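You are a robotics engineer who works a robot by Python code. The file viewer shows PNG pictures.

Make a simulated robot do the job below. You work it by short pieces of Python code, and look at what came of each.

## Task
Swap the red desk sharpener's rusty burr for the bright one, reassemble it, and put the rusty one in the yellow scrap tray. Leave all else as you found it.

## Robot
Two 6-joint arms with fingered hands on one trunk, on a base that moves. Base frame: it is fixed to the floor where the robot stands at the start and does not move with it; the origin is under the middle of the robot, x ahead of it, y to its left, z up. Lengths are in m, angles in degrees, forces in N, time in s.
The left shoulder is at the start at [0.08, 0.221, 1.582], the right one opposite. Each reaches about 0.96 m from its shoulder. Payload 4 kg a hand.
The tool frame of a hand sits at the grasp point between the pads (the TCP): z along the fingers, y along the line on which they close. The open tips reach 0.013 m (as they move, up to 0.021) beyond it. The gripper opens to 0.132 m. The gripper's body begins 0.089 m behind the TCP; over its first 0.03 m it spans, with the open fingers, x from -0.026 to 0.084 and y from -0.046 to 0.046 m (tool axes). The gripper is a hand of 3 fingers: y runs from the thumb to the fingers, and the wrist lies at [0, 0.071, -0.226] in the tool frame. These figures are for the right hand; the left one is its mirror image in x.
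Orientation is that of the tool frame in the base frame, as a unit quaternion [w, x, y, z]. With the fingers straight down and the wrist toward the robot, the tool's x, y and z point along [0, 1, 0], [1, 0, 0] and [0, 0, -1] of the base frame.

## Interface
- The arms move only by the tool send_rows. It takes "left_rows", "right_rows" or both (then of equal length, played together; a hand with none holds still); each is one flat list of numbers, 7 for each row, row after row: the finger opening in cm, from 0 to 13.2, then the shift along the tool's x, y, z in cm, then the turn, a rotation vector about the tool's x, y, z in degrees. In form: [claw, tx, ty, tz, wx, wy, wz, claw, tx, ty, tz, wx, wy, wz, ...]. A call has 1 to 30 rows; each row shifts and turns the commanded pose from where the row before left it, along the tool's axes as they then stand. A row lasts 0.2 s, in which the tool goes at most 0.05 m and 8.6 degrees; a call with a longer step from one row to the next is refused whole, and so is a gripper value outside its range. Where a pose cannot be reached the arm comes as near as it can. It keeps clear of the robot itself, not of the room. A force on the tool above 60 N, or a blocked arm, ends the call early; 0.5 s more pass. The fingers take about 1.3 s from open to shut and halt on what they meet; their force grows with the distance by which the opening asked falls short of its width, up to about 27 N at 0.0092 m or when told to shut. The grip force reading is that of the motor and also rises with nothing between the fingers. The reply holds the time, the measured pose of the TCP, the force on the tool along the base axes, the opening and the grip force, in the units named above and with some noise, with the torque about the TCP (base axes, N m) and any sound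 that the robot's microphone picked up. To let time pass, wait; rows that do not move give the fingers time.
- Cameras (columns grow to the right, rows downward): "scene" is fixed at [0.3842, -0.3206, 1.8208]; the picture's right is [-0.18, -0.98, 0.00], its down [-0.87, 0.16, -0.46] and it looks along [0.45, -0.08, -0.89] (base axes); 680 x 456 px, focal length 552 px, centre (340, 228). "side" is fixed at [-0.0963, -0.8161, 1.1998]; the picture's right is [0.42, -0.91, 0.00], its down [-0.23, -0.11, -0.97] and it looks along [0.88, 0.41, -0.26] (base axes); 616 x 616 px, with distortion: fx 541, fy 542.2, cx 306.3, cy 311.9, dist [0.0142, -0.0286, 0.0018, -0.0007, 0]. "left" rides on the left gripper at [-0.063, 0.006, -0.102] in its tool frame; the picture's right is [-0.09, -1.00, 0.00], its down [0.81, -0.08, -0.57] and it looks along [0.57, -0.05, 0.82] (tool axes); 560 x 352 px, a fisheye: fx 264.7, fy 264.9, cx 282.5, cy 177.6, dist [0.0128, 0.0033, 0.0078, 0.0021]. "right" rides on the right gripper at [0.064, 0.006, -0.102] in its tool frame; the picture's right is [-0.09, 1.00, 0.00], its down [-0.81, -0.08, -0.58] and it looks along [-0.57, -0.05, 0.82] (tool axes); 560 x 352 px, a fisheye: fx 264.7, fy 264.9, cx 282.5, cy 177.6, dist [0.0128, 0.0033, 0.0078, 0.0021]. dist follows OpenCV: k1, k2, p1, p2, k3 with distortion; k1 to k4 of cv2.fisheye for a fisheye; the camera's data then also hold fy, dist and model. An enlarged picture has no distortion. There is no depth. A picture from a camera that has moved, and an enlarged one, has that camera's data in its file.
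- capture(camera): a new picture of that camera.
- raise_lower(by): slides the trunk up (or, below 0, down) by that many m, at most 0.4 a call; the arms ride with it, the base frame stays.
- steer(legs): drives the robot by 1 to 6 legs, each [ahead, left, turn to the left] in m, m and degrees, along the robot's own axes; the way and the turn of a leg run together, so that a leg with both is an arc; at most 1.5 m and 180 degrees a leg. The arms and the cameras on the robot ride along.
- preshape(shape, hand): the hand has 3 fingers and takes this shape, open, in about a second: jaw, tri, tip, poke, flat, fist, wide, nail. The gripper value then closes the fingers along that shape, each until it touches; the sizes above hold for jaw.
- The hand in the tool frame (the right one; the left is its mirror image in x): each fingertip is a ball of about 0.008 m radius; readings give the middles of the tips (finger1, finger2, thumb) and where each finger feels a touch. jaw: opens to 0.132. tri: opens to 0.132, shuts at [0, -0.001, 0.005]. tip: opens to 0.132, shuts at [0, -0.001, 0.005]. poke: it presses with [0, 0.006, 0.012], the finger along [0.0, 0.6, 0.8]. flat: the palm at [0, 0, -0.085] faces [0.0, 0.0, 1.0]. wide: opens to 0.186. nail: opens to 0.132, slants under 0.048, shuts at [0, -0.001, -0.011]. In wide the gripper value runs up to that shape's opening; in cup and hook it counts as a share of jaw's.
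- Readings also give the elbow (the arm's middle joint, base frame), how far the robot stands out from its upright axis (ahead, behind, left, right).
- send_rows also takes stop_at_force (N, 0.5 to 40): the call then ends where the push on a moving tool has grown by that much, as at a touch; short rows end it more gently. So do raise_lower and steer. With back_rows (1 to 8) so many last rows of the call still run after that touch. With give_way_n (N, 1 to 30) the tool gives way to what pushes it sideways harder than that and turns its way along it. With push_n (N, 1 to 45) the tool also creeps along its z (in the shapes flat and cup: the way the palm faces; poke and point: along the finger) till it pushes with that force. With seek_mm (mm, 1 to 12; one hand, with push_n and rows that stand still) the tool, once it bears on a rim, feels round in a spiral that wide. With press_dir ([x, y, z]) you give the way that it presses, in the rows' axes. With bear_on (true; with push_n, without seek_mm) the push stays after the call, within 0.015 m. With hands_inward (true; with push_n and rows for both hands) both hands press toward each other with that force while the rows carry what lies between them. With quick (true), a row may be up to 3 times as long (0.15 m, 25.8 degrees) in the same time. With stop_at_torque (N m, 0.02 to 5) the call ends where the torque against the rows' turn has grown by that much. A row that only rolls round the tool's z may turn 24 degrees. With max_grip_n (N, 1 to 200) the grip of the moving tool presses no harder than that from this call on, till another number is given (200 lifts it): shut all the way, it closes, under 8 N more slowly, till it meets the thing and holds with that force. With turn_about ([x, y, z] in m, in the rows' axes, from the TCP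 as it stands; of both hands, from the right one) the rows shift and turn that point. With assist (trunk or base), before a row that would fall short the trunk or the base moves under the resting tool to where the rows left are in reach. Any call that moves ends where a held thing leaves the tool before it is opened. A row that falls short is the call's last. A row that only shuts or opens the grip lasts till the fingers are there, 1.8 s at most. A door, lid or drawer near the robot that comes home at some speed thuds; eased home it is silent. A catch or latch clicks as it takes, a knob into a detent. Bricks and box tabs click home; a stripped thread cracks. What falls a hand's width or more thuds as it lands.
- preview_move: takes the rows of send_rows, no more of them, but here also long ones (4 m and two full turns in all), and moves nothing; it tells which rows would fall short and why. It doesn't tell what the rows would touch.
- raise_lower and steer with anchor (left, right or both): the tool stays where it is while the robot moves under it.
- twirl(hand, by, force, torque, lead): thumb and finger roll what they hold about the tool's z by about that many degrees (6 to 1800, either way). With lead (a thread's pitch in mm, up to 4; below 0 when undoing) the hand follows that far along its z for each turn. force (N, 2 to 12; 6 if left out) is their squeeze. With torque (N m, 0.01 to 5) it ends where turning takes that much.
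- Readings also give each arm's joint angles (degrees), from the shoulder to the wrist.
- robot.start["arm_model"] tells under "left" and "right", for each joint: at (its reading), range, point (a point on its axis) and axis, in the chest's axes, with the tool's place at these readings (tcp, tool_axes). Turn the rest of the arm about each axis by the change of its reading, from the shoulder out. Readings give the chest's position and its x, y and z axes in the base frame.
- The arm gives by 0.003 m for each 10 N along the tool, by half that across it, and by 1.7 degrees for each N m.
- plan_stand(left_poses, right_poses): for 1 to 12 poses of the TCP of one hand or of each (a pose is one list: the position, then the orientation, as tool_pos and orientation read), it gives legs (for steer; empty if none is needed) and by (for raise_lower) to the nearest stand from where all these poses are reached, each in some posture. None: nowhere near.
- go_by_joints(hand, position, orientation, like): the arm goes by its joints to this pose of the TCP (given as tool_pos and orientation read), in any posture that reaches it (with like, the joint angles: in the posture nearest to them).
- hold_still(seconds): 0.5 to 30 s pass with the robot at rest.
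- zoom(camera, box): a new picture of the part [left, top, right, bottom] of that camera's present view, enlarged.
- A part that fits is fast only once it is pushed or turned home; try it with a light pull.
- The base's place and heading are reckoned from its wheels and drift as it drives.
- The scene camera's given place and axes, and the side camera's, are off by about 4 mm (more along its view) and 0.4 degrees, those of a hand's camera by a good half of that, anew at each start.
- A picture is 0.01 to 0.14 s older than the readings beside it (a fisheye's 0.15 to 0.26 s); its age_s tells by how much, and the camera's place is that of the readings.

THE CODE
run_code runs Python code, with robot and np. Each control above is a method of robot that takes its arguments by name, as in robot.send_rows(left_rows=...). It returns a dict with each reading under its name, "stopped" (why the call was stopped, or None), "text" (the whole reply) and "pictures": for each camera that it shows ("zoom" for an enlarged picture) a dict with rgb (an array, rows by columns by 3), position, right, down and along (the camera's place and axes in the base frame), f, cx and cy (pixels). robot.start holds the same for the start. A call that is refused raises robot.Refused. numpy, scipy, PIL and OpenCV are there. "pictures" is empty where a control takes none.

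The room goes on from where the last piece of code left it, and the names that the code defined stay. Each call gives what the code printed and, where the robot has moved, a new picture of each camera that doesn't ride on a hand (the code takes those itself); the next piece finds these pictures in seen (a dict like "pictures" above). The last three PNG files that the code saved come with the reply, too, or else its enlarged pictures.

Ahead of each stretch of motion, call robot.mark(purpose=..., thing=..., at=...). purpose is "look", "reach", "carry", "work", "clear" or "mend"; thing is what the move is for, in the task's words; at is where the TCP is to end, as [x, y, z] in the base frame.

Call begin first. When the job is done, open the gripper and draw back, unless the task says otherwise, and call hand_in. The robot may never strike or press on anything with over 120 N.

Request:
begin()

```text
The code runs in /workdir/runs/start0.
time_s: 0.0
left_tool_pos: [0.5664, -0.0416, 0.9851]
left_orientation: [-0.001, 0.707, 0.707, 0.0]
left_contact_force: [0.6, 0.2, 0.2]
left_moment: [0.0, 0.03, 0.01]
left_gripper_width: 0.1321
left_grasp_force: 0.1
left_shape: jaw
left_fingertips: [[-0.0115, 0.0747, 0.0048], [0.0115, 0.0742, 0.0055], [-0.0008, -0.0748, 0.004]]
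left_joint angles: [-25.2, 45.8, 0.0, 27.5, 16.9, -109.6, 25.6]
left_elbow: [0.3489, 0.0937, 1.3501]
right_tool_pos: [0.4581, -0.4932, 0.9405]
right_orientation: [-0.001, 0.707, 0.707, 0.0]
right_contact_force: [0.0, -0.3, -0.3]
right_moment: [0.03, 0.01, 0.0]
right_gripper_width: 0.1318
right_grasp_force: 0.0
right_shape: jaw
right_fingertips: [[0.0127, 0.0741, 0.0048], [-0.0122, 0.0738, 0.005], [-0.0005, -0.0746, 0.0042]]
right_joint angles: [31.4, 24.1, 0.0, 57.5, -21.7, -115.4, -34.8]
right_elbow: [0.2391, -0.319, 1.2561]
trunk travel left (down, up): [-0.835, 0.005]
robot x, y, heading: [0.0015, -0.0029, 0.0]
stands out: [0.702, 0.29, 0.314, 0.548]
chest position: [0.0038, -0.0033, 1.5812]
chest axes: [[1.0, 0.0, -0.003], [0.0, 1.0, 0.0015], [0.003, -0.0015, 1.0]]
at 0 s; pictures: scene, side
```

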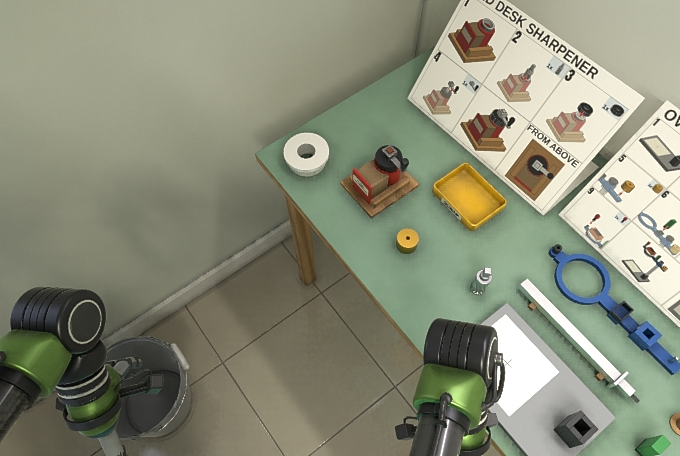

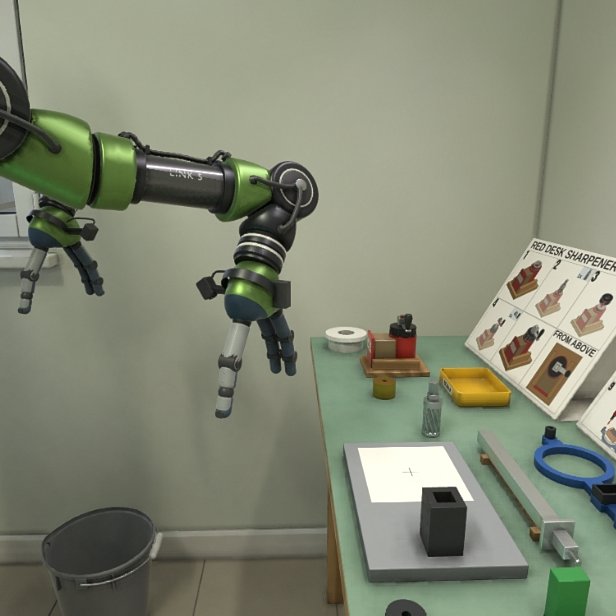

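```python
from PIL import Image
def sv(r,name,cam='zoom'):
    Image.fromarray(r['pictures'][cam]['rgb']).save(name)
    return r['pictures'][cam]
z1=sv(robot.zoom(camera='scene',box=[400,0,650,220]),'a.png')
z2=sv(robot.zoom(camera='scene',box=[330,125,440,235]),'b.png')
z3=sv(robot.zoom(camera='side',box=[340,300,450,410]),'c.png')
print({k:v for k,v in z1.items() if k!='rgb'}, z1['rgb'].shape)
print(robot.start.keys())
print(robot.start['arm_model'])
```

```text
{'position': array([ 0.3842, -0.3206,  1.8208]), 'right': array([-0.1755, -0.9845,  0.    ]), 'down': array([-0.8745,  0.1559, -0.4592]), 'along': array([ 0.4521, -0.0806, -0.8883]), 'f': 1143.3, 'cx': -24.7, 'cy': 472.6, 'age_s': 0.045} (456, 680, 3)
dict_keys(['stopped', 'text', 'time_s', 'left_tool_pos', 'left_orientation', 'left_contact_force', 'left_moment', 'left_gripper_width', 'left_grasp_force', 'left_shape', 'left_fingertips', 'left_joint angles', 'left_elbow', 'right_tool_pos', 'right_orientation', 'right_contact_force', 'right_moment', 'right_gripper_width', 'right_grasp_force', 'right_shape', 'right_fingertips', 'right_joint angles', 'right_elbow', 'trunk travel left (down, up)', 'robot x, y, heading', 'stands out', 'chest position', 'chest axes', 'pictures', 'arm_model'])
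{'left': {'at': [-25.19, 45.79, 0.0, 27.52, 16.85, -109.61, 25.63], 'range': [[-107.0, 107.0], [-66.0, 124.0], [0.0, 0.0], [2.0, 147.0], [-164.0, 164.0], [-115.0, 115.0], [-172.0, 172.0]], 'point': [[0.0749, 0.2233, 0.1037], [0.0752, 0.2231, 0.0], [0.1484, 0.1887, -0.0781], [0.3431, 0.0971, -0.2332], [0.4283, 0.0571, -0.3007], [0.63, -0.0379, -0.3668], [0.5853, -0.0379, -0.4206]], 'axis': [[-0.003, 0.0015, 1.0], [-0.4256, -0.9049, 0.0], [0.0, 0.0, 0.0], [-0.4256, -0.9049, 0.0], [-0.8676, 0.4081, 0.284], [-0.3329, -0.9011, 0.278], [0.6391, 0.0012, 0.7691]], 'slides': [False, False, False, False, False, False, False], 'tcp': [0.5604, -0.0382, -0.5927], 'tool_axes': [[0.0001, 1.0, -0.0017], [1.0, -0.0001, 0.0048], [0.0048, -0.0017, -1.0]]}, 'right': {'at': [31.37, 24.12, 0.0, 57.47, -21.71, -115.42, -34.76], 'range': [[-107.0, 107.0], [-66.0, 124.0], [0.0, 0.0], [2.0, 147.0], [-164.0, 164.0], [-115.0, 115.0], [-172.0, 172.0]], 'point': [[0.0749, -0.2184, 0.1043], [0.0752, -0.2185, 0.0007], [0.1147, -0.2426, -0.1018], [0.2366, -0.3168, -0.3254], [0.3244, -0.3703, -0.3786], [0.521, -0.4901, -0.4119], [0.4762, -0.4902, -0.4657]], 'axis': [[0.003, -0.0015, -1.0], [-0.5205, -0.8538, -0.0003], [0.0, 0.0, 0.0], [-0.5205, -0.8538, -0.0003], [0.8451, -0.5152, -0.1429], [-0.4385, -0.8209, 0.3658], [-0.639, -0.0014, -0.7692]], 'slides': [False, False, False, False, False, False, False], 'tcp': [0.4514, -0.4906, -0.6378], 'tool_axes': [[0.0, 1.0, -0.0019], [1.0, 0.0, 0.005], [0.005, -0.0019, -1.0]]}}
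at 0 s; pictures: a.png, b.png, c.png
```

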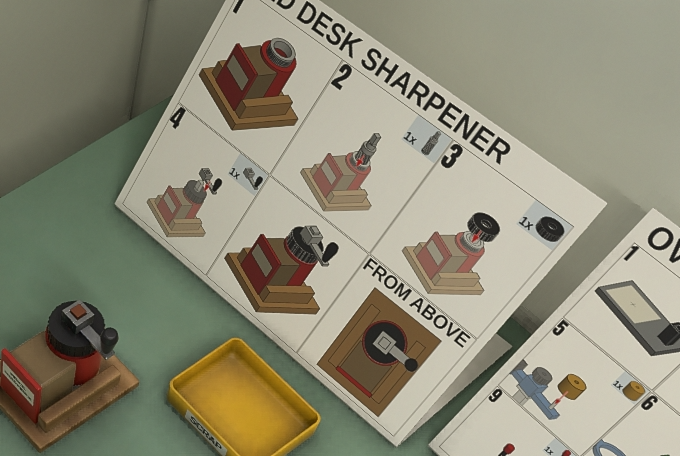

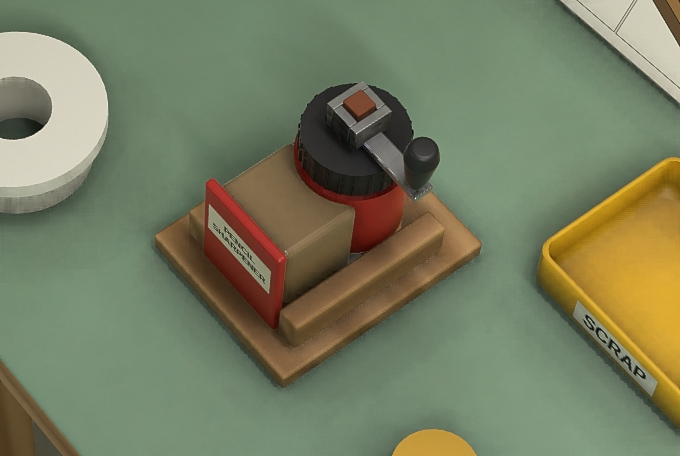

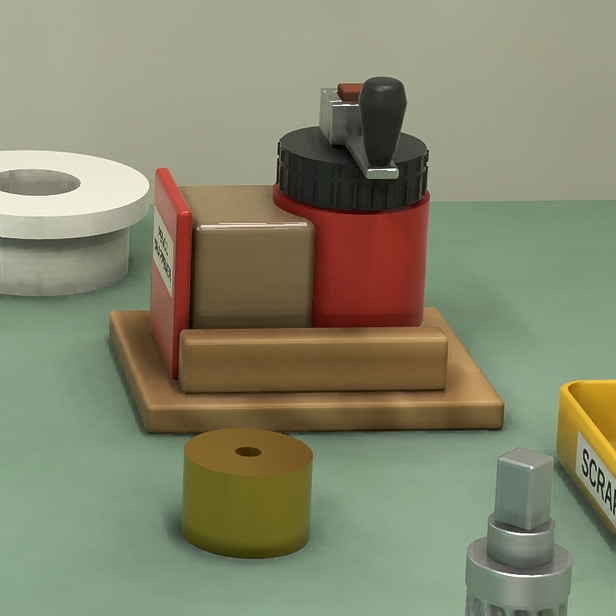

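```python
sv(robot.zoom(camera='scene',box=[485,45,585,115]),'a.png')
sv(robot.zoom(camera='scene',box=[540,75,635,155]),'b.png')
sv(robot.zoom(camera='scene',box=[415,65,525,160]),'c.png')
```

```text
at 0 s; pictures: a.png, b.png, c.png
```

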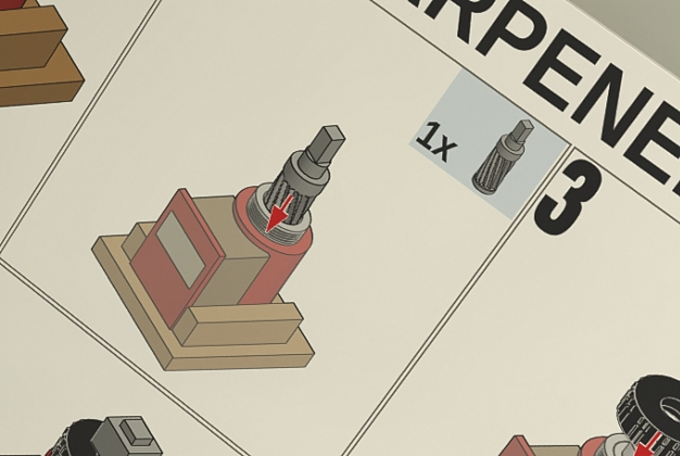

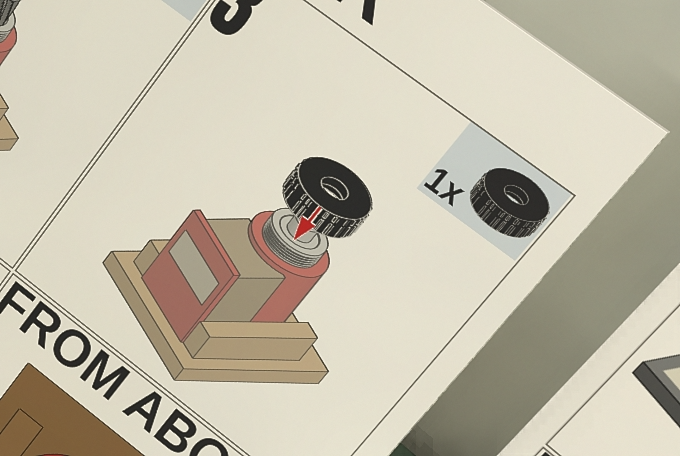

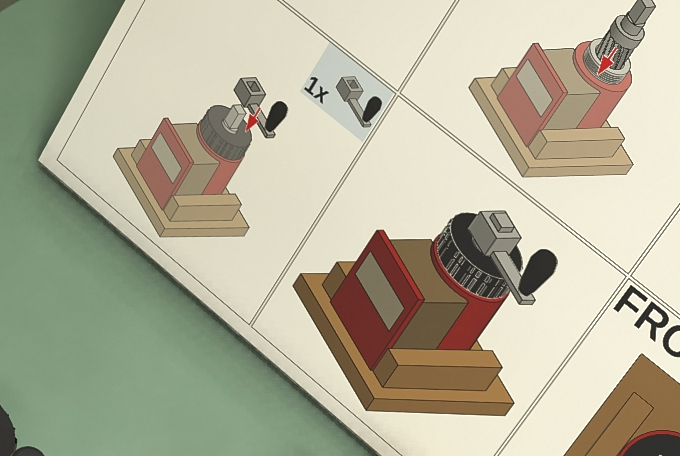

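```python
sv(robot.zoom(camera='side',box=[490,240,616,366]),'a.png')
sv(robot.zoom(camera='side',box=[390,365,475,450]),'b.png')
sv(robot.zoom(camera='scene',box=[440,245,530,310]),'c.png')
```

```text
at 0 s; pictures: a.png, b.png, c.png
```

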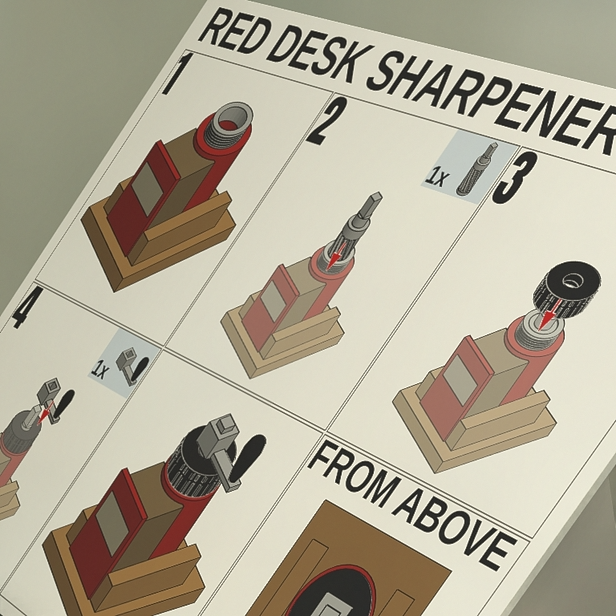

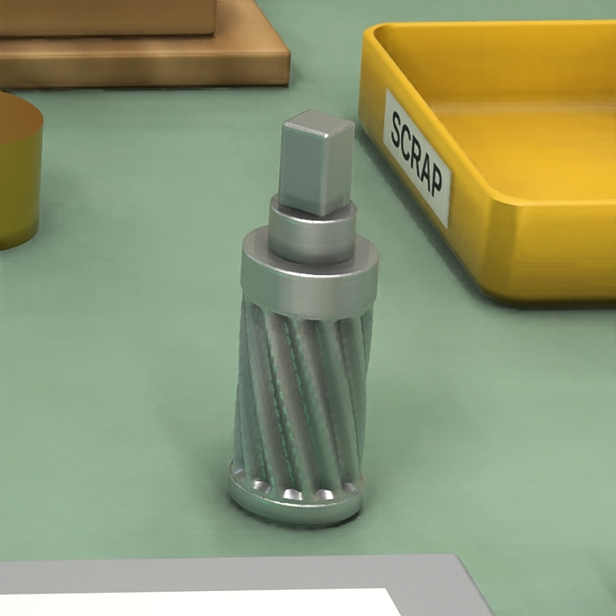

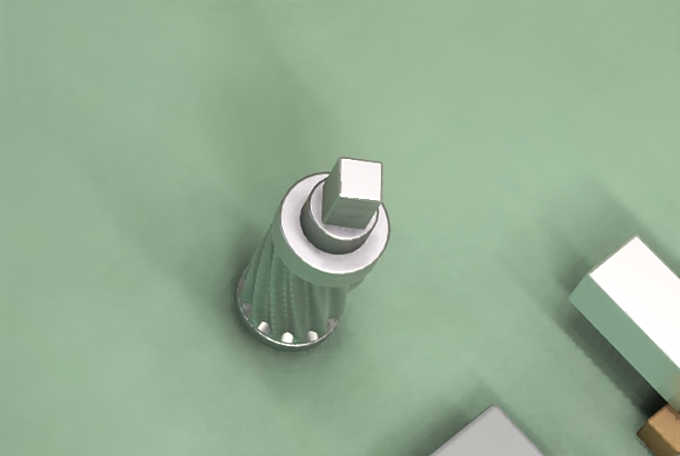

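```python
import cv2
from scipy.spatial.transform import Rotation as Rot
np.set_printoptions(precision=4,suppress=True)
def ray(c,u,v):
    d=c['along']+c['right']*(u-c['cx'])/c['f']+c['down']*(v-c['cy'])/c['f']
    return np.array(c['position']),d/np.linalg.norm(d)
def tri(*obs):
    A=np.zeros((3,3));b=np.zeros(3);rs=[ray(*o) for o in obs]
    for p,d in rs:
        M=np.eye(3)-np.outer(d,d);A+=M;b+=M@p
    X=np.linalg.solve(A,b)
    return X,[round(float(np.linalg.norm(np.cross(X-p,d))),4) for p,d in rs]
def onz(c,u,v,z):
    p,d=ray(c,u,v);return p+d*(z-p[2])/d[2]
def proj(c,X):
    q=np.array(X)-c['position'];w=q@c['along']
    return np.array([c['cx']+c['f']*(q@c['right'])/w,c['cy']+c['f']*(q@c['down'])/w])
A1=sv(robot.zoom(camera='scene',box=[362,138,422,178]),'a.png')
B1=sv(robot.zoom(camera='side',box=[378,305,428,355]),'b.png')
for c in (A1,B1): print({k:v for k,v in c.items() if k!='rgb'})
for k,c in robot.start['pictures'].items(): print(k,{k:v for k,v in c.items() if k!='rgb'})
```

```text
{'position': array([ 0.3842, -0.3206,  1.8208]), 'right': array([-0.1755, -0.9845,  0.    ]), 'down': array([-0.8745,  0.1559, -0.4592]), 'along': array([ 0.4521, -0.0806, -0.8883]), 'f': 6251.3, 'cx': -249.3, 'cy': 1021.3, 'age_s': 0.045}
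{'position': array([-0.0963, -0.8161,  1.1998]), 'right': array([ 0.4203, -0.9074,  0.    ]), 'down': array([-0.2325, -0.1077, -0.9666]), 'along': array([ 0.8771,  0.4063, -0.2562]), 'f': 6666.6, 'cx': -883.7, 'cy': 86.2, 'age_s': 0.031}
scene {'position': array([ 0.3842, -0.3206,  1.8208]), 'right': array([-0.1755, -0.9845,  0.    ]), 'down': array([-0.8745,  0.1559, -0.4592]), 'along': array([ 0.4521, -0.0806, -0.8883]), 'f': 551.6, 'cx': 340.0, 'cy': 228.0, 'age_s': 0.045}
right {'position': array([ 0.4643, -0.4295,  1.0425]), 'right': array([ 0.9956, -0.0933, -0.001 ]), 'down': array([-0.0758, -0.8148,  0.5747]), 'along': array([-0.0544, -0.5722, -0.8183]), 'f': 264.7, 'cx': 282.5, 'cy': 177.6, 'fy': 264.9, 'dist': array([0.0128, 0.0033, 0.0078, 0.0021]), 'model': 'fisheye', 'age_s': 0.263}
left {'position': array([ 0.571 , -0.1036,  1.0884]), 'right': array([-0.9955, -0.0948,  0.0012]), 'down': array([-0.0769,  0.8139,  0.5758]), 'along': array([-0.0555,  0.5732, -0.8176]), 'f': 264.7, 'cx': 282.5, 'cy': 177.6, 'fy': 264.9, 'dist': array([0.0128, 0.0033, 0.0078, 0.0021]), 'model': 'fisheye', 'age_s': 0.233}
side {'position': array([-0.0963, -0.8161,  1.1998]), 'right': array([ 0.4203, -0.9074,  0.    ]), 'down': array([-0.2325, -0.1077, -0.9666]), 'along': array([ 0.8771,  0.4063, -0.2562]), 'f': 541.0, 'cx': 306.3, 'cy': 311.9, 'fy': 542.2, 'dist': array([ 0.0142, -0.0286,  0.0018, -0.0007,  0.    ]), 'model': 'radial', 'age_s': 0.031}
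at 0 s; pictures: a.png, b.png
```

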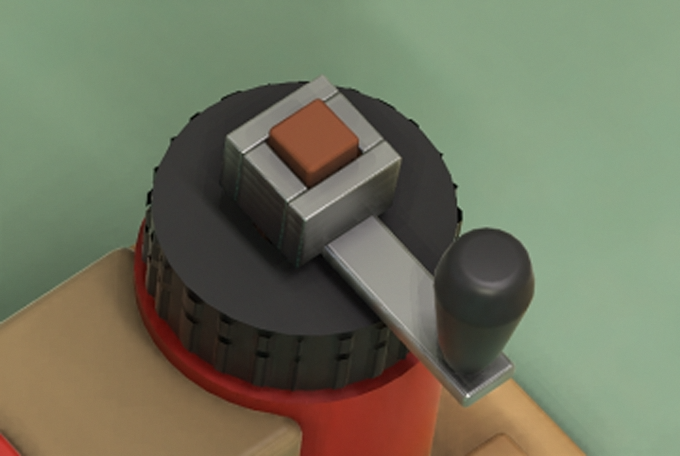

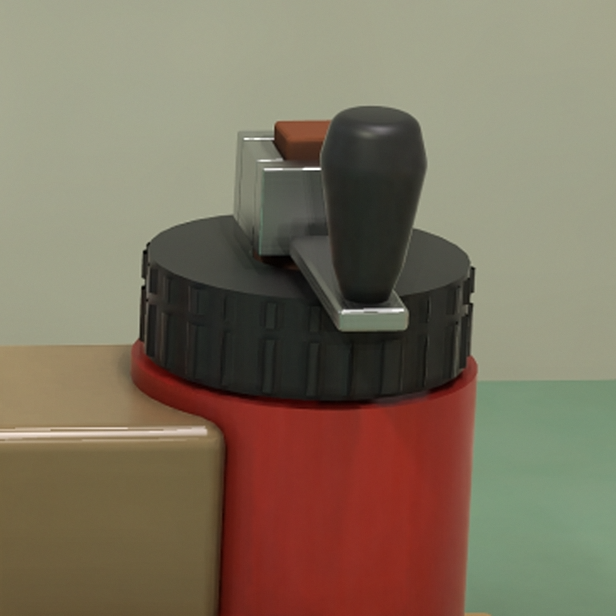

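```python
print('hub near-left',tri((A1,303,222),(B1,262,169)))
print('hub far-left',tri((A1,224,138),(B1,236,133)))
print('arm tip L',tri((A1,465,396),(B1,340,312)))
print('arm tip R',tri((A1,513,365),(B1,408,311)))
print('knob top',tri((A1,487,257),(B1,373,113)))
print('sq far-left',tri((A1,270,132),(B1,275,123)))
A2=z2;B2=z3
print('base near-left top',tri((A2,284,372),(B2,148,407)))
print('base near-right top',tri((A2,481,241),(B2,503,403)))
print('base far-left top',tri((A2,155,237),(B2,110,312)))
print('base near-left bot',tri((A2,283,387),(B2,148,432)))
A3=sv(robot.zoom(camera='scene',box=[452,260,512,300]),'a.png')
B3=sv(robot.zoom(camera='side',box=[400,378,464,442]),'b.png')
A4=sv(robot.zoom(camera='scene',box=[380,150,530,260]),'c.png')
```

```text
hub near-left (array([ 0.9983, -0.5295,  0.8904]), [0.0015, 0.0015])
hub far-left (array([ 1.0185, -0.5193,  0.8907]), [0.0016, 0.0016])
arm tip L (array([ 0.9655, -0.5529,  0.8765]), [0.0018, 0.0018])
arm tip R (array([ 0.9705, -0.563 ,  0.8766]), [0.0016, 0.0016])
knob top (array([ 0.9726, -0.555 ,  0.9097]), [0.0017, 0.0017])
sq far-left (array([ 1.016 , -0.5269,  0.8941]), [0.0016, 0.0016])
base near-left top (array([ 0.9292, -0.4839,  0.7851]), [0.003, 0.003])
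base near-right top (array([ 0.9892, -0.6036,  0.7849]), [0.0023, 0.0023])
base far-left top (array([ 1.0226, -0.4342,  0.7849]), [0.0013, 0.0013])
base near-left bot (array([ 0.9262, -0.484 ,  0.7757]), [0.0019, 0.0019])
at 0 s; pictures: a.png, b.png, c.png
```

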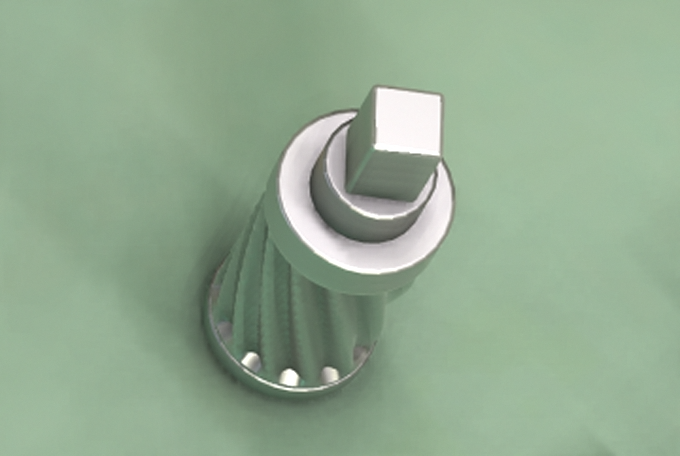

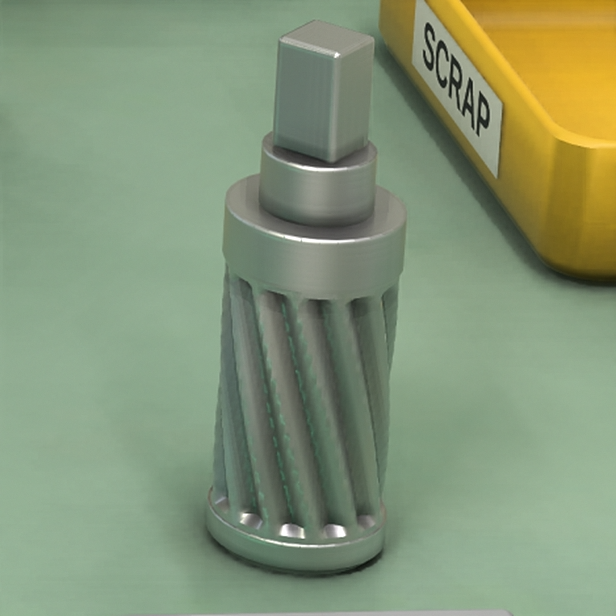

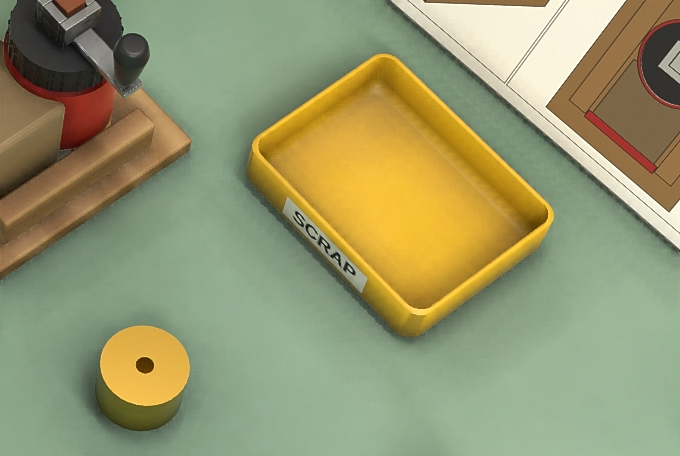

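```python
P=[tri((A3,*a),(B3,*b)) for a,b in [((375,150),(279,38)),((441,155),(336,54)),((443,93),(374,37)),((375,86),(316,20))]]
for p in P: print(p)
ctop=np.mean([p[0] for p in P],0);print('top',ctop)
for i in range(4):
    d=P[(i+1)%4][0]-P[i][0];print(np.linalg.norm(d),np.degrees(np.arctan2(d[1],d[0])))
print('collar centre',tri((A3,366,192),(B3,316,208)))
print('journal centre',tri((A3,382,168),(B3,319,148)))
print('bottom',tri((A3,291,315),(B3,296,537)))
dist=(ctop-B3['position'])@B3['along']
print('collar dia',184*dist/B3['f'],'journal',116*dist/B3['f'])
dist=(np.array([1.013,-.53,.87])-B1['position'])@B1['along']
print('cap dia',322*dist/B1['f'],336*dist/B1['f'],'body',345*dist/B1['f'],'knob',106*dist/B1['f'])
print('cap top centre',tri((A1,305,207),(B1,309,258)))
S=robot.start['pictures']['scene'];D=robot.start['pictures']['side']
zt=0.775
for n,(u,v) in dict(corner=(256,153),edge=(420,358),posterL=(408,99),posterR=(544,214),board=(507,303),back=(420,55)).items(): print(n,onz(S,u,v,zt))
for n,(u,v) in dict(t1=(250,143),t2=(385,52),t3=(556,213),t4=(420,319)).items(): print(n,onz(A4,u,v,zt+0.025))
print('gold top',tri((A4,145,365),(B2,248,451)))
print('white',tri((S,306,151),(D,346,332)))
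print('poster top L', tri((S,643,96),(D,616,255)))
```

```text
(array([ 0.7272, -0.6547,  0.8683]), [0.0021, 0.0021])
(array([ 0.7244, -0.665 ,  0.8684]), [0.0022, 0.0022])
(array([ 0.7352, -0.6689,  0.868 ]), [0.0021, 0.0021])
(array([ 0.7384, -0.6584,  0.868 ]), [0.0019, 0.0019])
top [ 0.7313 -0.6618  0.8682]
0.01063859480231566 -105.41554424372293
0.011505079558010169 -19.997654953426085
0.011033166568036268 72.94229636115759
0.01179525140589329 162.0148240610489
collar centre (array([ 0.7313, -0.6619,  0.8372]), [0.0021, 0.0021])
journal centre (array([ 0.731 , -0.6619,  0.8483]), [0.0022, 0.0022])
bottom (array([ 0.7322, -0.6626,  0.7759]), [0.0028, 0.0028])
collar dia 0.030868790832740765 journal 0.01946075943803222
cap dia 0.0566904807308073 0.0591552842408424 body 0.06073980078300782 knob 0.018662083718837187
cap top centre (array([ 1.0143, -0.5347,  0.8708]), [0.0018, 0.0018])
corner [ 1.1411 -0.2597  0.775 ]
edge [ 0.6157 -0.5165  0.775 ]
posterL [ 1.2346 -0.6399  0.775 ]
posterR [ 0.8726 -0.8558  0.775 ]
board [ 0.6923 -0.7138  0.775 ]
back [ 1.3691 -0.7032  0.775 ]
t1 [ 0.9729 -0.6313  0.8   ]
t2 [ 1.0157 -0.7169  0.8   ]
t3 [ 0.9041 -0.7759  0.8   ]
t4 [ 0.857  -0.6894  0.8   ]
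gold top (array([ 0.8526, -0.5443,  0.8054]), [0.0019, 0.0019])
white (array([ 1.0996, -0.3707,  0.8119]), [0.0011, 0.0011])
poster top L (array([ 0.9134, -0.9221,  1.0771]), [0.0212, 0.0212])
at 0 s; pictures: none, as the robot has not moved
```

```python
C0=np.array([1.1411,-0.2597]);ea=np.array([0.898,0.439]);ea/=np.linalg.norm(ea);ed=np.array([ea[1],-ea[0]])
def T(p): q=np.array(p[:2])-C0;return np.array([q@ea,q@ed]+list(p[2:]))
def W(a,d,z=None):
    q=C0+a*ea+d*ed
    return q if z is None else np.array([q[0],q[1],z])
for n,(u,v,z) in dict(wall1=(110,335,0),wall2=(290,237,0),leg=(308,285,0),bucket=(135,385,0.3),bucketR=(190,380,0.3),bucketB=(150,437,.3)).items(): print(n,onz(S,u,v,z),T(onz(S,u,v,z)))
print('bucket',tri((S,135,383),(D,100,540)))
for n,p in dict(sh=[1.0135,-.534],burr=[.7313,-.6618],gold=[.8526,-.5443],white=[1.0996,-.3707],tray=[.937,-.703],pL=[1.2346,-.6399],pR=[.8726,-.8558],board=[.6923,-.7138],scene=S['position'],side=D['position'],robot=[0,0],b1=[.9292,-.4839],b2=[.9892,-.6036],b3=[1.0226,-.4342]).items(): print(n,T(p))
print('poster top-left',tri((S,466,-2),(D,534,238)))
AM=robot.start['arm_model']
def fk(hand,q,allp=False):
    m=AM[hand];R=np.eye(3);t=np.zeros(3);pts=[]
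    for i in range(7):
        ax=np.array(m['axis'][i]);p=np.array(m['point'][i]);pts.append(R@p+t)
        if np.linalg.norm(ax)<.5: continue
        Ri=Rot.from_rotvec(ax/np.linalg.norm(ax)*np.radians(q[i]-m['at'][i])).as_matrix()
        t=R@(p-Ri@p)+t;R=R@Ri
    P=R@np.array(m['tcp'])+t;RR=R@np.array(m['tool_axes']).T
    return (P,RR,pts) if allp else (P,RR)
from scipy.optimize import least_squares
IDX=[0,1,3,4,5,6]
def ik(hand,P,R,q0):
    rg=np.array(AM[hand]['range'])[IDX]
    def f(x):
        q=np.zeros(7);q[IDX]=x;p,r=fk(hand,q)
        return np.r_[(p-P)*100,Rot.from_matrix(r@R.T).as_rotvec()*20]
    x0=np.clip(np.array(q0,float)[IDX],rg[:,0]+.01,rg[:,1]-.01)
    s=least_squares(f,x0,bounds=(rg[:,0],rg[:,1]),max_nfev=40)
    q=np.zeros(7);q[IDX]=s.x
    return q,np.linalg.norm(s.fun)
def Rdown(yaw):  # yaw = heading of tool y, degrees
    c,s=np.cos(np.radians(yaw)),np.sin(np.radians(yaw))
    return np.array([[-s,c,0],[c,s,0],[0,0,-1]]).T
for P in ([.45,-.1,-.71],[.55,-.1,-.71],[.62,-.1,-.71],[.55,-.1,-.6],[.55,-.3,-.71]):
    print(P)
    for sg in (1,-1):
        q=AM['right']['at'];out=[]
        for yaw in range(0,sg*241,sg*30):
            q,e=ik('right',np.array(P),Rdown(yaw),q);out.append((yaw,round(e,1),q[[3,4,5,6]].round().astype(int).tolist()))
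        print('  ',out)
```

```text
wall1 [1.0467 0.3503 0.    ] [ 0.1832 -0.5895  0.    ]
wall2 [ 1.3065 -0.2979  0.    ] [0.1318 0.1069 0.    ]
leg [ 1.1079 -0.335   0.    ] [-0.0629  0.053   0.    ]
bucket [0.7848 0.1714 0.3   ] [-0.1308 -0.5438  0.3   ]
bucketR [0.7721 0.0242 0.3   ] [-0.2068 -0.4171  0.3   ]
bucketB [0.6436 0.1341 0.3   ] [-0.274  -0.5722  0.3   ]
bucket (array([0.7987, 0.1942, 0.2461]), [0.008, 0.008])
sh [-0.2351  0.1904]
burr [-0.5448  0.1813]
gold [-0.3842  0.129 ]
white [-0.086   0.0815]
tray [-0.3781  0.3086]
pL [-0.083   0.3826]
pR [-0.503   0.4176]
board [-0.6026  0.2109]
scene [-0.7067 -0.2777  1.8208]
side [-1.356  -0.0436  1.1998]
robot [-0.9111 -0.7345]
b1 [-0.2888  0.1084]
b2 [-0.2875  0.2422]
b3 [-0.1831  0.1047]
poster top-left (array([ 1.2698, -0.7546,  1.0354]), [0.0147, 0.0147])
[0.45, -0.1, -0.71]
   [(0, np.float64(0.0), [56, 10, -111, 15]), (30, np.float64(0.0), [55, -7, -112, -11]), (60, np.float64(0.0), [60, -23, -107, -36]), (90, np.float64(0.0), [66, -35, -95, -60]), (120, np.float64(0.0), [74, -41, -79, -83]), (150, np.float64(0.0), [80, -38, -59, -109]), (180, np.float64(0.0), [84, -20, -42, -148]), (210, np.float64(4.2), [84, -12, -36, -172]), (240, np.float64(11.3), [81, -28, -23, -172])]
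   [(0, np.float64(0.0), [56, 10, -111, 15]), (-30, np.float64(0.0), [61, 26, -105, 41]), (-60, np.float64(0.0), [68, 37, -93, 64]), (-90, np.float64(0.0), [75, 41, -76, 87]), (-120, np.float64(0.0), [81, 37, -56, 115]), (-150, np.float64(0.0), [84, 15, -40, 157]), (-180, np.float64(5.5), [84, 15, -34, 172]), (-210, np.float64(12.5), [80, 32, -20, 172]), (-240, np.float64(0.0), [74, 139, 79, 97])]
[0.55, -0.1, -0.71]
   [(0, np.float64(1.3), [12, 8, -92, 10]), (30, np.float64(1.2), [12, -9, -91, -11]), (60, np.float64(0.4), [12, -25, -86, -32]), (90, np.float64(1.0), [2, -39, -72, -48]), (120, np.float64(3.0), [2, -50, -60, -66]), (150, np.float64(5.0), [2, -55, -43, -87]), (180, np.float64(6.4), [2, -37, -22, -131]), (210, np.float64(7.8), [2, -17, -14, -172]), (240, np.float64(4.9), [2, -125, 44, -94])]
   [(0, np.float64(1.3), [12, 8, -92, 10]), (-30, np.float64(0.5), [12, 24, -87, 31]), (-60, np.float64(0.8), [2, 38, -73, 46]), (-90, np.float64(2.8), [2, 50, -60, 64]), (-120, np.float64(4.9), [2, 55, -44, 86]), (-150, np.float64(6.4), [2, 41, -23, 126]), (-180, np.float64(7.5), [2, 16, -14, 172]), (-210, np.float64(11.5), [2, 39, -1, 172]), (-240, np.float64(3.0), [2, 130, 60, 114])]
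[0.62, -0.1, -0.71]
   [(0, np.float64(4.9), [12, 7, -87, 9]), (30, np.float64(4.8), [12, -10, -86, -13]), (60, np.float64(3.9), [12, -26, -81, -33]), (90, np.float64(2.4), [12, -39, -70, -52]), (120, np.float64(0.4), [12, -49, -56, -72]), (150, np.float64(1.3), [2, -58, -35, -87]), (180, np.float64(2.5), [2, -39, -16, -131]), (210, np.float64(5.0), [2, -19, -8, -172]), (240, np.float64(1.0), [2, -122, 39, -97])]
   [(0, np.float64(4.9), [12, 7, -87, 9]), (-30, np.float64(4.2), [12, 23, -82, 29]), (-60, np.float64(2.7), [12, 37, -73, 49]), (-90, np.float64(0.8), [12, 48, -59, 68]), (-120, np.float64(1.0), [2, 58, -39, 83]), (-150, np.float64(2.4), [2, 48, -19, 118]), (-180, np.float64(4.1), [2, 16, -10, 172]), (-210, np.float64(1.3), [2, 122, 35, 93]), (-240, np.float64(0.4), [12, 131, 56, 108])]
[0.55, -0.1, -0.6]
   [(0, np.float64(2.8), [31, 9, -115, 13]), (30, np.float64(2.8), [32, -10, -115, -15]), (60, np.float64(0.6), [60, -28, -115, -47]), (90, np.float64(0.0), [69, -38, -104, -73]), (120, np.float64(0.0), [78, -39, -87, -98]), (150, np.float64(0.0), [85, -32, -70, -125]), (180, np.float64(0.0), [89, -12, -57, -160]), (210, np.float64(6.5), [90, -12, -52, -172]), (240, np.float64(15.0), [89, -27, -37, -172])]
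   [(0, np.float64(2.8), [31, 9, -115, 13]), (-30, np.float64(0.8), [59, 27, -115, 45]), (-60, np.float64(0.0), [68, 38, -105, 71]), (-90, np.float64(0.0), [77, 40, -88, 96]), (-120, np.float64(0.0), [85, 33, -71, 123]), (-150, np.float64(0.0), [89, 14, -58, 158]), (-180, np.float64(6.0), [90, 11, -52, 172]), (-210, np.float64(14.5), [89, 26, -39, 172]), (-240, np.float64(0.0), [78, 141, 87, 82])]
[0.55, -0.3, -0.71]
   [(0, np.float64(0.9), [12, -5, -92, -7]), (30, np.float64(0.2), [12, -22, -88, -28]), (60, np.float64(1.0), [2, -36, -75, -44]), (90, np.float64(2.9), [2, -48, -63, -62]), (120, np.float64(5.0), [2, -55, -47, -82]), (150, np.float64(6.7), [2, -46, -27, -117]), (180, np.float64(7.6), [2, -13, -16, -172]), (210, np.float64(11.2), [2, -34, -5, -172]), (240, np.float64(3.6), [2, -129, 58, -112])]
   [(0, np.float64(0.9), [12, -5, -92, -7]), (-30, np.float64(0.8), [12, 11, -92, 14]), (-60, np.float64(0.0), [22, 27, -90, 37]), (-90, np.float64(0.0), [43, 38, -84, 63]), (-120, np.float64(0.0), [56, 42, -69, 88]), (-150, np.float64(0.0), [64, 36, -51, 117]), (-180, np.float64(0.0), [68, 12, -37, 162]), (-210, np.float64(6.5), [67, 17, -31, 172]), (-240, np.float64(13.6), [58, 37, -13, 172])]
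at 0 s; pictures: none, as the robot has not moved
```

```python
L0=sv(robot.capture(camera='left'),'a.png','left')
R0=sv(robot.capture(camera='right'),'b.png','right')
def qR(q): return Rot.from_quat([q[1],q[2],q[3],q[0]]).as_matrix()
def Rq(R):
    q=Rot.from_matrix(R).as_quat();return [float(q[3]),float(q[0]),float(q[1]),float(q[2])]
lp=[[1.0135,-.534,.88]+Rq(Rdown(y)) for y in (-64,26,-154)]+[[.7313,-.6618,.86]+Rq(Rdown(-64)),[.937,-.703,.86]+Rq(Rdown(-64))]
print(robot.plan_stand(left_poses=lp)['text'])
print(robot.plan_stand(right_poses=lp)['text'])
```

```text
legs: [[0.525, -0.525, 0.0], [0.0, 0.0, -60.0]]
by: 0.0
legs: [[0.6, -0.3, 0.0], [0.0, 0.0, 15.0]]
by: 0.0
at 0 s; pictures: scene, side, a.png, b.png
```

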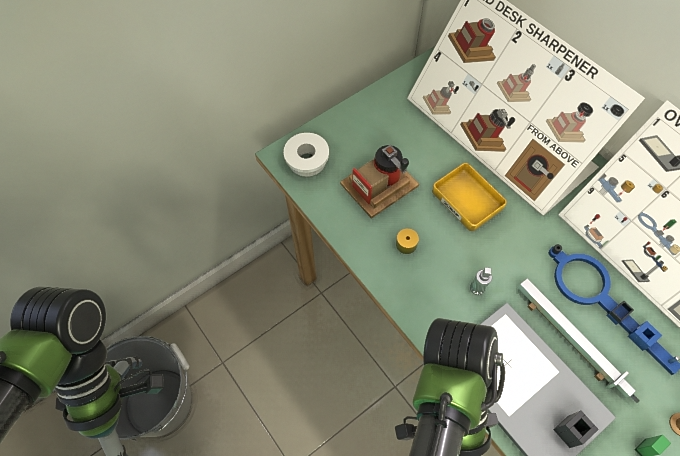

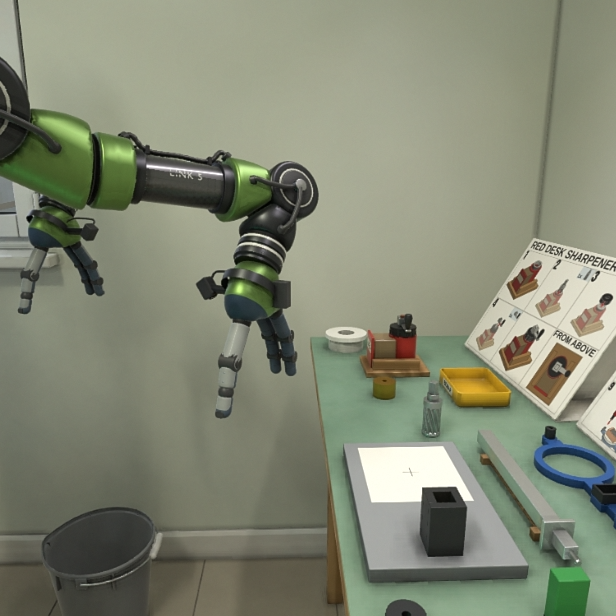

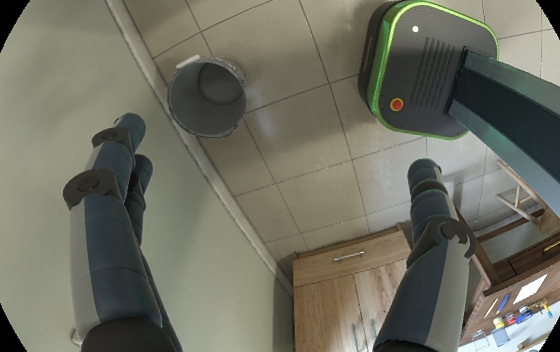

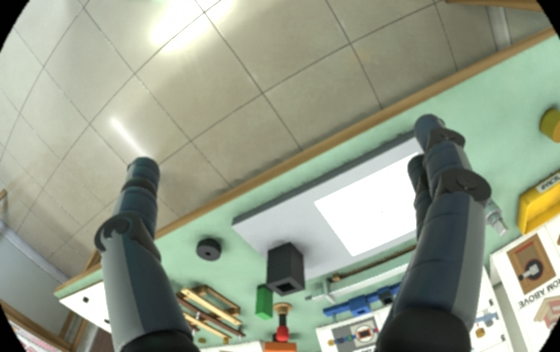

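```python
def ray(c,u,v):
    fy=c.get('fy',c['f']);x=(u-c['cx'])/c['f'];y=(v-c['cy'])/fy
    if c.get('model')=='fisheye':
        td=np.hypot(x,y);k=c['dist'];th=td
        for _ in range(20): th=td/(1+k[0]*th**2+k[1]*th**4+k[2]*th**6+k[3]*th**8)
        d=c['along']*np.cos(th)+(c['right']*x+c['down']*y)*np.sin(th)/max(td,1e-9)
    else:
        if c.get('model')=='radial':
            x,y=cv2.undistortPoints(np.array([[[x,y]]],float),np.eye(3),np.array(c['dist'],float))[0,0]
        d=c['along']+c['right']*x+c['down']*y
    return np.array(c['position']),d/np.linalg.norm(d)
def proj(c,X):
    q=np.array(X)-c['position'];w=q@c['along'];x=q@c['right'];y=q@c['down'];fy=c.get('fy',c['f'])
    if c.get('model')=='fisheye':
        r=np.hypot(x,y);th=np.arctan2(r,w);k=c['dist'];td=th*(1+k[0]*th**2+k[1]*th**4+k[2]*th**6+k[3]*th**8)
        return np.array([c['cx']+c['f']*td*x/r,c['cy']+fy*td*y/r])
    return np.array([c['cx']+c['f']*x/w,c['cy']+fy*y/w])
for n,(u,v,z) in dict(f1=(360,85,0.03),f2=(368,20,0.03),tf=(370,100,.28),tl=(420,135,.28),tr=(410,1,.28),tb=(497,40,.28),col1=(448,112,.28),col2=(466,48,.28),bk=(207,97,.3),bk1=(247,100,.3),bk2=(207,138,.3),bk3=(205,58,.3)).items(): print(n,onz(L0,u,v,z))
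print(tri((L0,207,97),(S,135,385),(D,100,540)))
def tochest(P,yaw,st):
    x,y,h,zc=st;Rz=Rot.from_euler('z',h,degrees=True).as_matrix()
    return Rz.T@(np.array(P)-[x,y,zc]),yaw-h
def rollrange(P,st,hand='left'):
    p,_=tochest(P,0,st);res=[]
    for sg in (1,-1):
        q=AM[hand]['at'];ok=[]
        for yaw in range(0,sg*211,sg*15):
            q,e=ik(hand,p,Rdown(yaw),q)
            if q[3]<20 or e>.05:
                q2=np.array(q);q2[3]=60;q2[1]-=20;q2,e2=ik(hand,p,Rdown(yaw),q2)
                if e2<.05:q,e=q2,e2
            m=min(min(q[i]-AM[hand]['range'][i][0],AM[hand]['range'][i][1]-q[i]) for i in IDX)
            ok.append((yaw,e<.05,int(m)))
        res.append(ok)
    al=res[1][::-1]+res[0][1:]
    return ' '.join(f'{y}:{m}' if o else f'{y}:X' for y,o,m in al)
for a,d,h,zc in [(-.62,-.27,-64,1.55),(-.62,-.27,-50,1.55),(-.60,-.25,-55,1.58)]:
    x,y=W(a,d);st=(x,y,h,zc);print(st,'bucket',np.hypot(x-.79,y-.18))
    for n,P in dict(cap=[1.0135,-.534,.865],burr=[.7313,-.6618,.86],tray=[.937,-.703,.83],down=W(-.45,.07,.785)).items():
        print(' ',n,rollrange(P,st))
```

```text
f1 [0.2235 0.1407 0.03  ]
f2 [ 0.2416 -0.1313  0.03  ]
tf [0.2608 0.1277 0.28  ]
tl [0.0313 0.2252 0.28  ]
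tr [ 0.1975 -0.2157  0.28  ]
tb [-0.1781 -0.1958  0.28  ]
col1 [-0.0559  0.1161  0.28  ]
col2 [-0.0488 -0.1262  0.28  ]
bk [0.7832 0.1631 0.3   ]
bk1 [0.6552 0.1663 0.3   ]
bk2 [0.7884 0.3095 0.3   ]
bk3 [0.7883 0.0379 0.3   ]
(array([0.7922, 0.1835, 0.2587]), [0.0067, 0.0034, 0.0076])
(np.float64(0.46551436660142953), np.float64(-0.2894330110391172), -64, 1.55) bucket 0.5706647686122943
  cap -210:X -195:X -180:X -165:X -150:4 -135:28 -120:48 -105:49 -90:40 -75:30 -60:22 -45:14 -30:8 -15:4 0:1 15:X 30:X 45:0 60:3 75:8 90:14 105:21 120:30 135:39 150:49 165:49 180:29 195:6 210:X
  burr -210:X -195:3 -180:28 -165:48 -150:50 -135:40 -120:31 -105:22 -90:15 -75:9 -60:4 -45:0 -30:X -15:X 0:0 15:3 30:8 45:14 60:21 75:29 90:39 105:49 120:50 135:31 150:7 165:X 180:X 195:X 210:X
  tray -210:X -195:X -180:X -165:17 -150:41 -135:52 -120:48 -105:41 -90:32 -75:14 -60:X -45:X -30:X -15:X 0:X 15:X 30:X 45:X 60:X 75:X 90:29 105:39 120:46 135:51 150:48 165:25 180:X 195:X 210:X
  down -210:X -195:X -180:22 -165:46 -150:48 -135:50 -120:44 -105:34 -90:26 -75:20 -60:14 -45:10 -30:8 -15:7 0:7 15:9 30:12 45:17 60:23 75:30 90:39 105:49 120:49 135:47 150:38 165:2 180:X 195:X 210:X
(np.float64(0.46551436660142953), np.float64(-0.2894330110391172), -50, 1.55) bucket 0.5706647686122943
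  cap -210:X -195:X -180:X -165:9 -150:32 -135:51 -120:49 -105:40 -90:31 -75:24 -60:17 -45:12 -30:9 -15:7 0:7 15:7 30:8 45:10 60:14 75:19 90:26 105:34 120:43 135:53 150:45 165:25 180:0 195:X 210:X
  burr -210:X -195:24 -180:45 -165:53 -150:44 -135:35 -120:27 -105:20 -90:14 -75:11 -60:8 -45:7 -30:7 -15:8 0:9 15:13 30:17 45:24 60:31 75:40 90:49 105:52 120:34 135:10 150:X 165:X 180:X 195:X 210:24
  tray -210:X -195:X -180:21 -165:36 -150:29 -135:X -120:X -105:X -90:X -75:X -60:X -45:X -30:X -15:X 0:X 15:X 30:X 45:X 60:X 75:X 90:X 105:X 120:27 135:35 150:28 165:X 180:X 195:X 210:29
  down -210:X -195:17 -180:45 -165:56 -150:56 -135:46 -120:36 -105:28 -90:22 -75:17 -60:13 -45:10 -30:9 -15:9 0:11 15:14 30:18 45:24 60:31 75:40 90:49 105:57 120:55 135:36 150:3 165:X 180:X 195:X 210:X
(np.float64(0.49226607303433656), np.float64(-0.29861702992670464), -55, 1.58) bucket 0.5636663486516249
  cap -210:X -195:X -180:X -165:2 -150:29 -135:49 -120:55 -105:45 -90:36 -75:28 -60:21 -45:15 -30:11 -15:8 0:7 15:7 30:8 45:10 60:14 75:19 90:26 105:33 120:42 135:52 150:54 165:35 180:10 195:X 210:X
  burr -210:X -195:25 -180:47 -165:57 -150:47 -135:38 -120:30 -105:23 -90:18 -75:14 -60:11 -45:10 -30:10 -15:10 0:12 15:15 30:20 45:26 60:33 75:42 90:52 105:57 120:39 135:14 150:X 165:X 180:X 195:X 210:25
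  tray -210:X -195:X -180:16 -165:40 -150:36 -135:27 -120:X -105:X -90:X -75:X -60:X -45:X -30:X -15:X 0:X 15:X 30:X 45:X 60:X 75:X 90:X 105:15 120:31 135:38 150:37 165:4 180:X 195:X 210:28
  down -210:X -195:22 -180:52 -165:53 -150:56 -135:49 -120:40 -105:32 -90:26 -75:21 -60:17 -45:15 -30:14 -15:14 0:16 15:19 30:23 45:28 60:35 75:43 90:53 105:55 120:53 135:43 150:6 165:X 180:X 195:X 210:X
at 0 s; pictures: none, as the robot has not moved
```

```python
Rz=sv(robot.zoom(camera='right',box=[60,200,420,352]),'a.png')
print('block',tri((S,577,428),(D,441,496)))
print('green',tri((S,658,444),(D,568,576)))
print('box top near-right',tri((A2,354,206),(B2,313,225)))
print('plate top near',tri((A2,284,254),(B2,185,211)),'far',tri((A2,210,181),(B2,161,169)))
print('rail near top',tri((A2,443,226),(B2,446,335)),tri((A2,296,329),(B2,184,337)))
def arc(leg,t):
    ax,lf,tn=leg;th=np.radians(tn)*t
    k=np.radians(tn)
    return np.array([(ax*np.sin(th)+lf*(np.cos(th)-1))/k,(ax*(1-np.cos(th))+lf*np.sin(th))/k]),th
def legfor(x,y,h):
    k=np.radians(h);M=np.array([[np.sin(k),np.cos(k)-1],[1-np.cos(k),np.sin(k)]])/k
    v=np.linalg.solve(M,[x,y]);return [float(v[0]),float(v[1]),h]
for a,d,h in [(-.60,-.25,-60),(-.61,-.24,-58)]:
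    x,y=W(a,d);lg=legfor(x,y,h);print(x,y,lg)
    for t in np.linspace(0,1,9):
        p,th=arc(lg,t);R2=np.array([[np.cos(th),-np.sin(th)],[np.sin(th),np.cos(th)]])
        b=R2.T@(np.array([.79,.18])-p);gap=np.linalg.norm(np.maximum(np.abs(b)-[.29,.26],0))-.145
        print('  ',round(t,2),'bucket gap',round(gap,3),'L',T(p+R2@[.566,-.04]),'R',T(p+R2@[.458,-.49]))
    st=(x,y,h,1.58)
    for n,P in dict(cap=[1.0135,-.534,.865],tray=[.92,-.69,.86]).items(): print(' ',n,rollrange(P,st))
sv(robot.zoom(camera='scene',box=[490,240,680,456]),'b.png')
```

```text
block (array([ 0.4389, -0.7304,  0.854 ]), [0.0001, 0.0001])
green (array([ 0.3915, -0.8603,  0.8352]), [0.0019, 0.0019])
box top near-right (array([ 0.9845, -0.5286,  0.8466]), [0.0023, 0.0023])
plate top near (array([ 0.958 , -0.4864,  0.8544]), [0.0027, 0.0027]) far (array([ 1.0078, -0.4593,  0.8536]), [0.0018, 0.0018])
rail near top (array([ 0.9881, -0.5803,  0.8087]), [0.0017, 0.0017]) (array([ 0.9402, -0.4922,  0.8101]), [0.0015, 0.0015])
0.49226607303433656 -0.29861702992670464 [0.6027914563943004, -0.013065776405922307, -60]
   0.0 bucket gap 0.355 L [-0.4202 -0.45  ] R [-0.7148 -0.0931]
   0.12 bucket gap 0.25 L [-0.397  -0.3495] R [-0.7357 -0.0341]
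   0.25 bucket gap 0.15 L [-0.3871 -0.2468] R [-0.7641  0.0216]
   0.38 bucket gap 0.081 L [-0.3907 -0.1438] R [-0.7995  0.0732]
   0.5 bucket gap 0.075 L [-0.4077 -0.0421] R [-0.8414  0.1196]
   0.62 bucket gap 0.107 L [-0.4379  0.0566] R [-0.8889  0.1603]
   0.75 bucket gap 0.121 L [-0.4807  0.1504] R [-0.9414  0.1944]
   0.88 bucket gap 0.116 L [-0.5353  0.2378] R [-0.9978  0.2213]
   1.0 bucket gap 0.092 L [-0.6009  0.3174] R [-1.0573  0.2406]
  cap -210:X -195:X -180:X -165:X -150:18 -135:41 -120:58 -105:48 -90:39 -75:30 -60:22 -45:16 -30:11 -15:7 0:5 15:4 30:5 45:7 60:10 75:15 90:21 105:29 120:38 135:47 150:57 165:44 180:21 195:X 210:X
  tray -210:X -195:X -180:3 -165:30 -150:51 -135:57 -120:49 -105:41 -90:34 -75:29 -60:11 -45:X -30:X -15:X 0:X 15:X 30:X 45:X 60:27 75:33 90:39 105:47 120:56 135:55 150:35 165:10 180:X 195:X 210:X
0.4876740635905429 -0.3119928831431582 [0.6032141563808188, -0.03804999126914095, -58]
   0.0 bucket gap 0.355 L [-0.4202 -0.45  ] R [-0.7148 -0.0931]
   0.12 bucket gap 0.251 L [-0.3969 -0.3488] R [-0.7342 -0.032 ]
   0.25 bucket gap 0.153 L [-0.3866 -0.2456] R [-0.7612  0.0261]
   0.38 bucket gap 0.085 L [-0.3893 -0.1419] R [-0.7952  0.0804]
   0.5 bucket gap 0.08 L [-0.4052 -0.0393] R [-0.8359  0.1299]
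   0.62 bucket gap 0.114 L [-0.4338  0.0604] R [-0.8825  0.1739]
   0.75 bucket gap 0.132 L [-0.4748  0.1557] R [-0.9342  0.2117]
   0.88 bucket gap 0.131 L [-0.5276  0.2451] R [-0.9903  0.2427]
   1.0 bucket gap 0.112 L [-0.5911  0.3271] R [-1.0499  0.2663]
  cap -210:X -195:X -180:X -165:X -150:19 -135:42 -120:58 -105:48 -90:38 -75:30 -60:22 -45:16 -30:11 -15:7 0:5 15:4 30:5 45:7 60:10 75:15 90:22 105:29 120:38 135:48 150:58 165:43 180:20 195:X 210:X
  tray -210:X -195:X -180:5 -165:32 -150:52 -135:57 -120:48 -105:40 -90:33 -75:28 -60:16 -45:X -30:X -15:X 0:X 15:X 30:X 45:12 60:28 75:33 90:39 105:47 120:56 135:54 150:34 165:8 180:X 195:X 210:X
at 0 s; pictures: a.png, b.png
```

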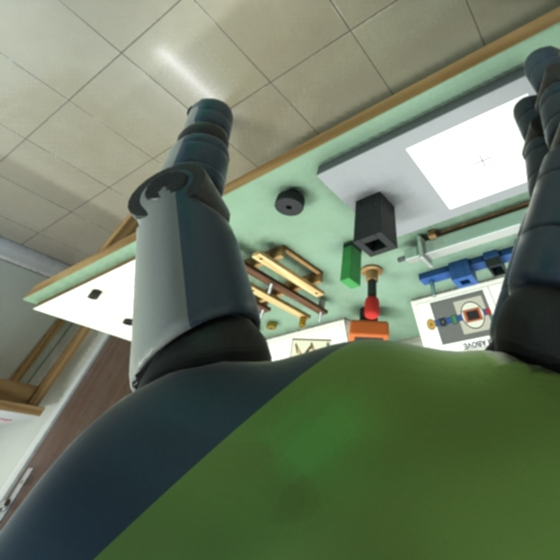

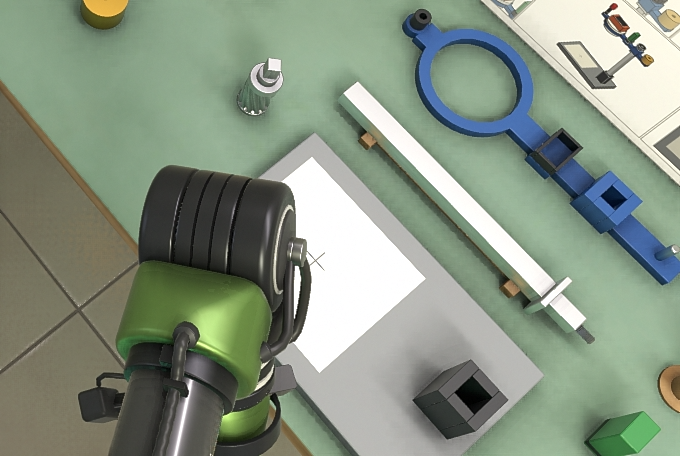

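```python
Rz2=sv(robot.zoom(camera='right',box=[245,275,325,352]),'a.png')
b=onz(R0,282,308,0.78);print(b,T(b),onz(S,676,420,.78))
for uv in [(282,336),(282,341),(264,315),(284,290)]:
    p,d=ray(R0,*uv)
    t=((b-p)[:2]@d[:2])/(d[:2]@d[:2]);print(uv,p+t*d)
o=onz(R0,280,345,.78);print(o,T(o))
```

```text
[ 0.4145 -0.9466  0.78  ] [-0.9544  0.298   0.78  ] [ 0.4247 -0.9422  0.78  ]
(282, 336) [ 0.4147 -0.9466  0.8448]
(282, 341) [ 0.4147 -0.9466  0.8557]
(264, 315) [ 0.3779 -0.9404  0.7986]
(284, 290) [ 0.4188 -0.947   0.7345]
[ 0.3856 -1.1909  0.78  ] [-1.0878  0.5048  0.78  ]
at 0 s; pictures: a.png
```

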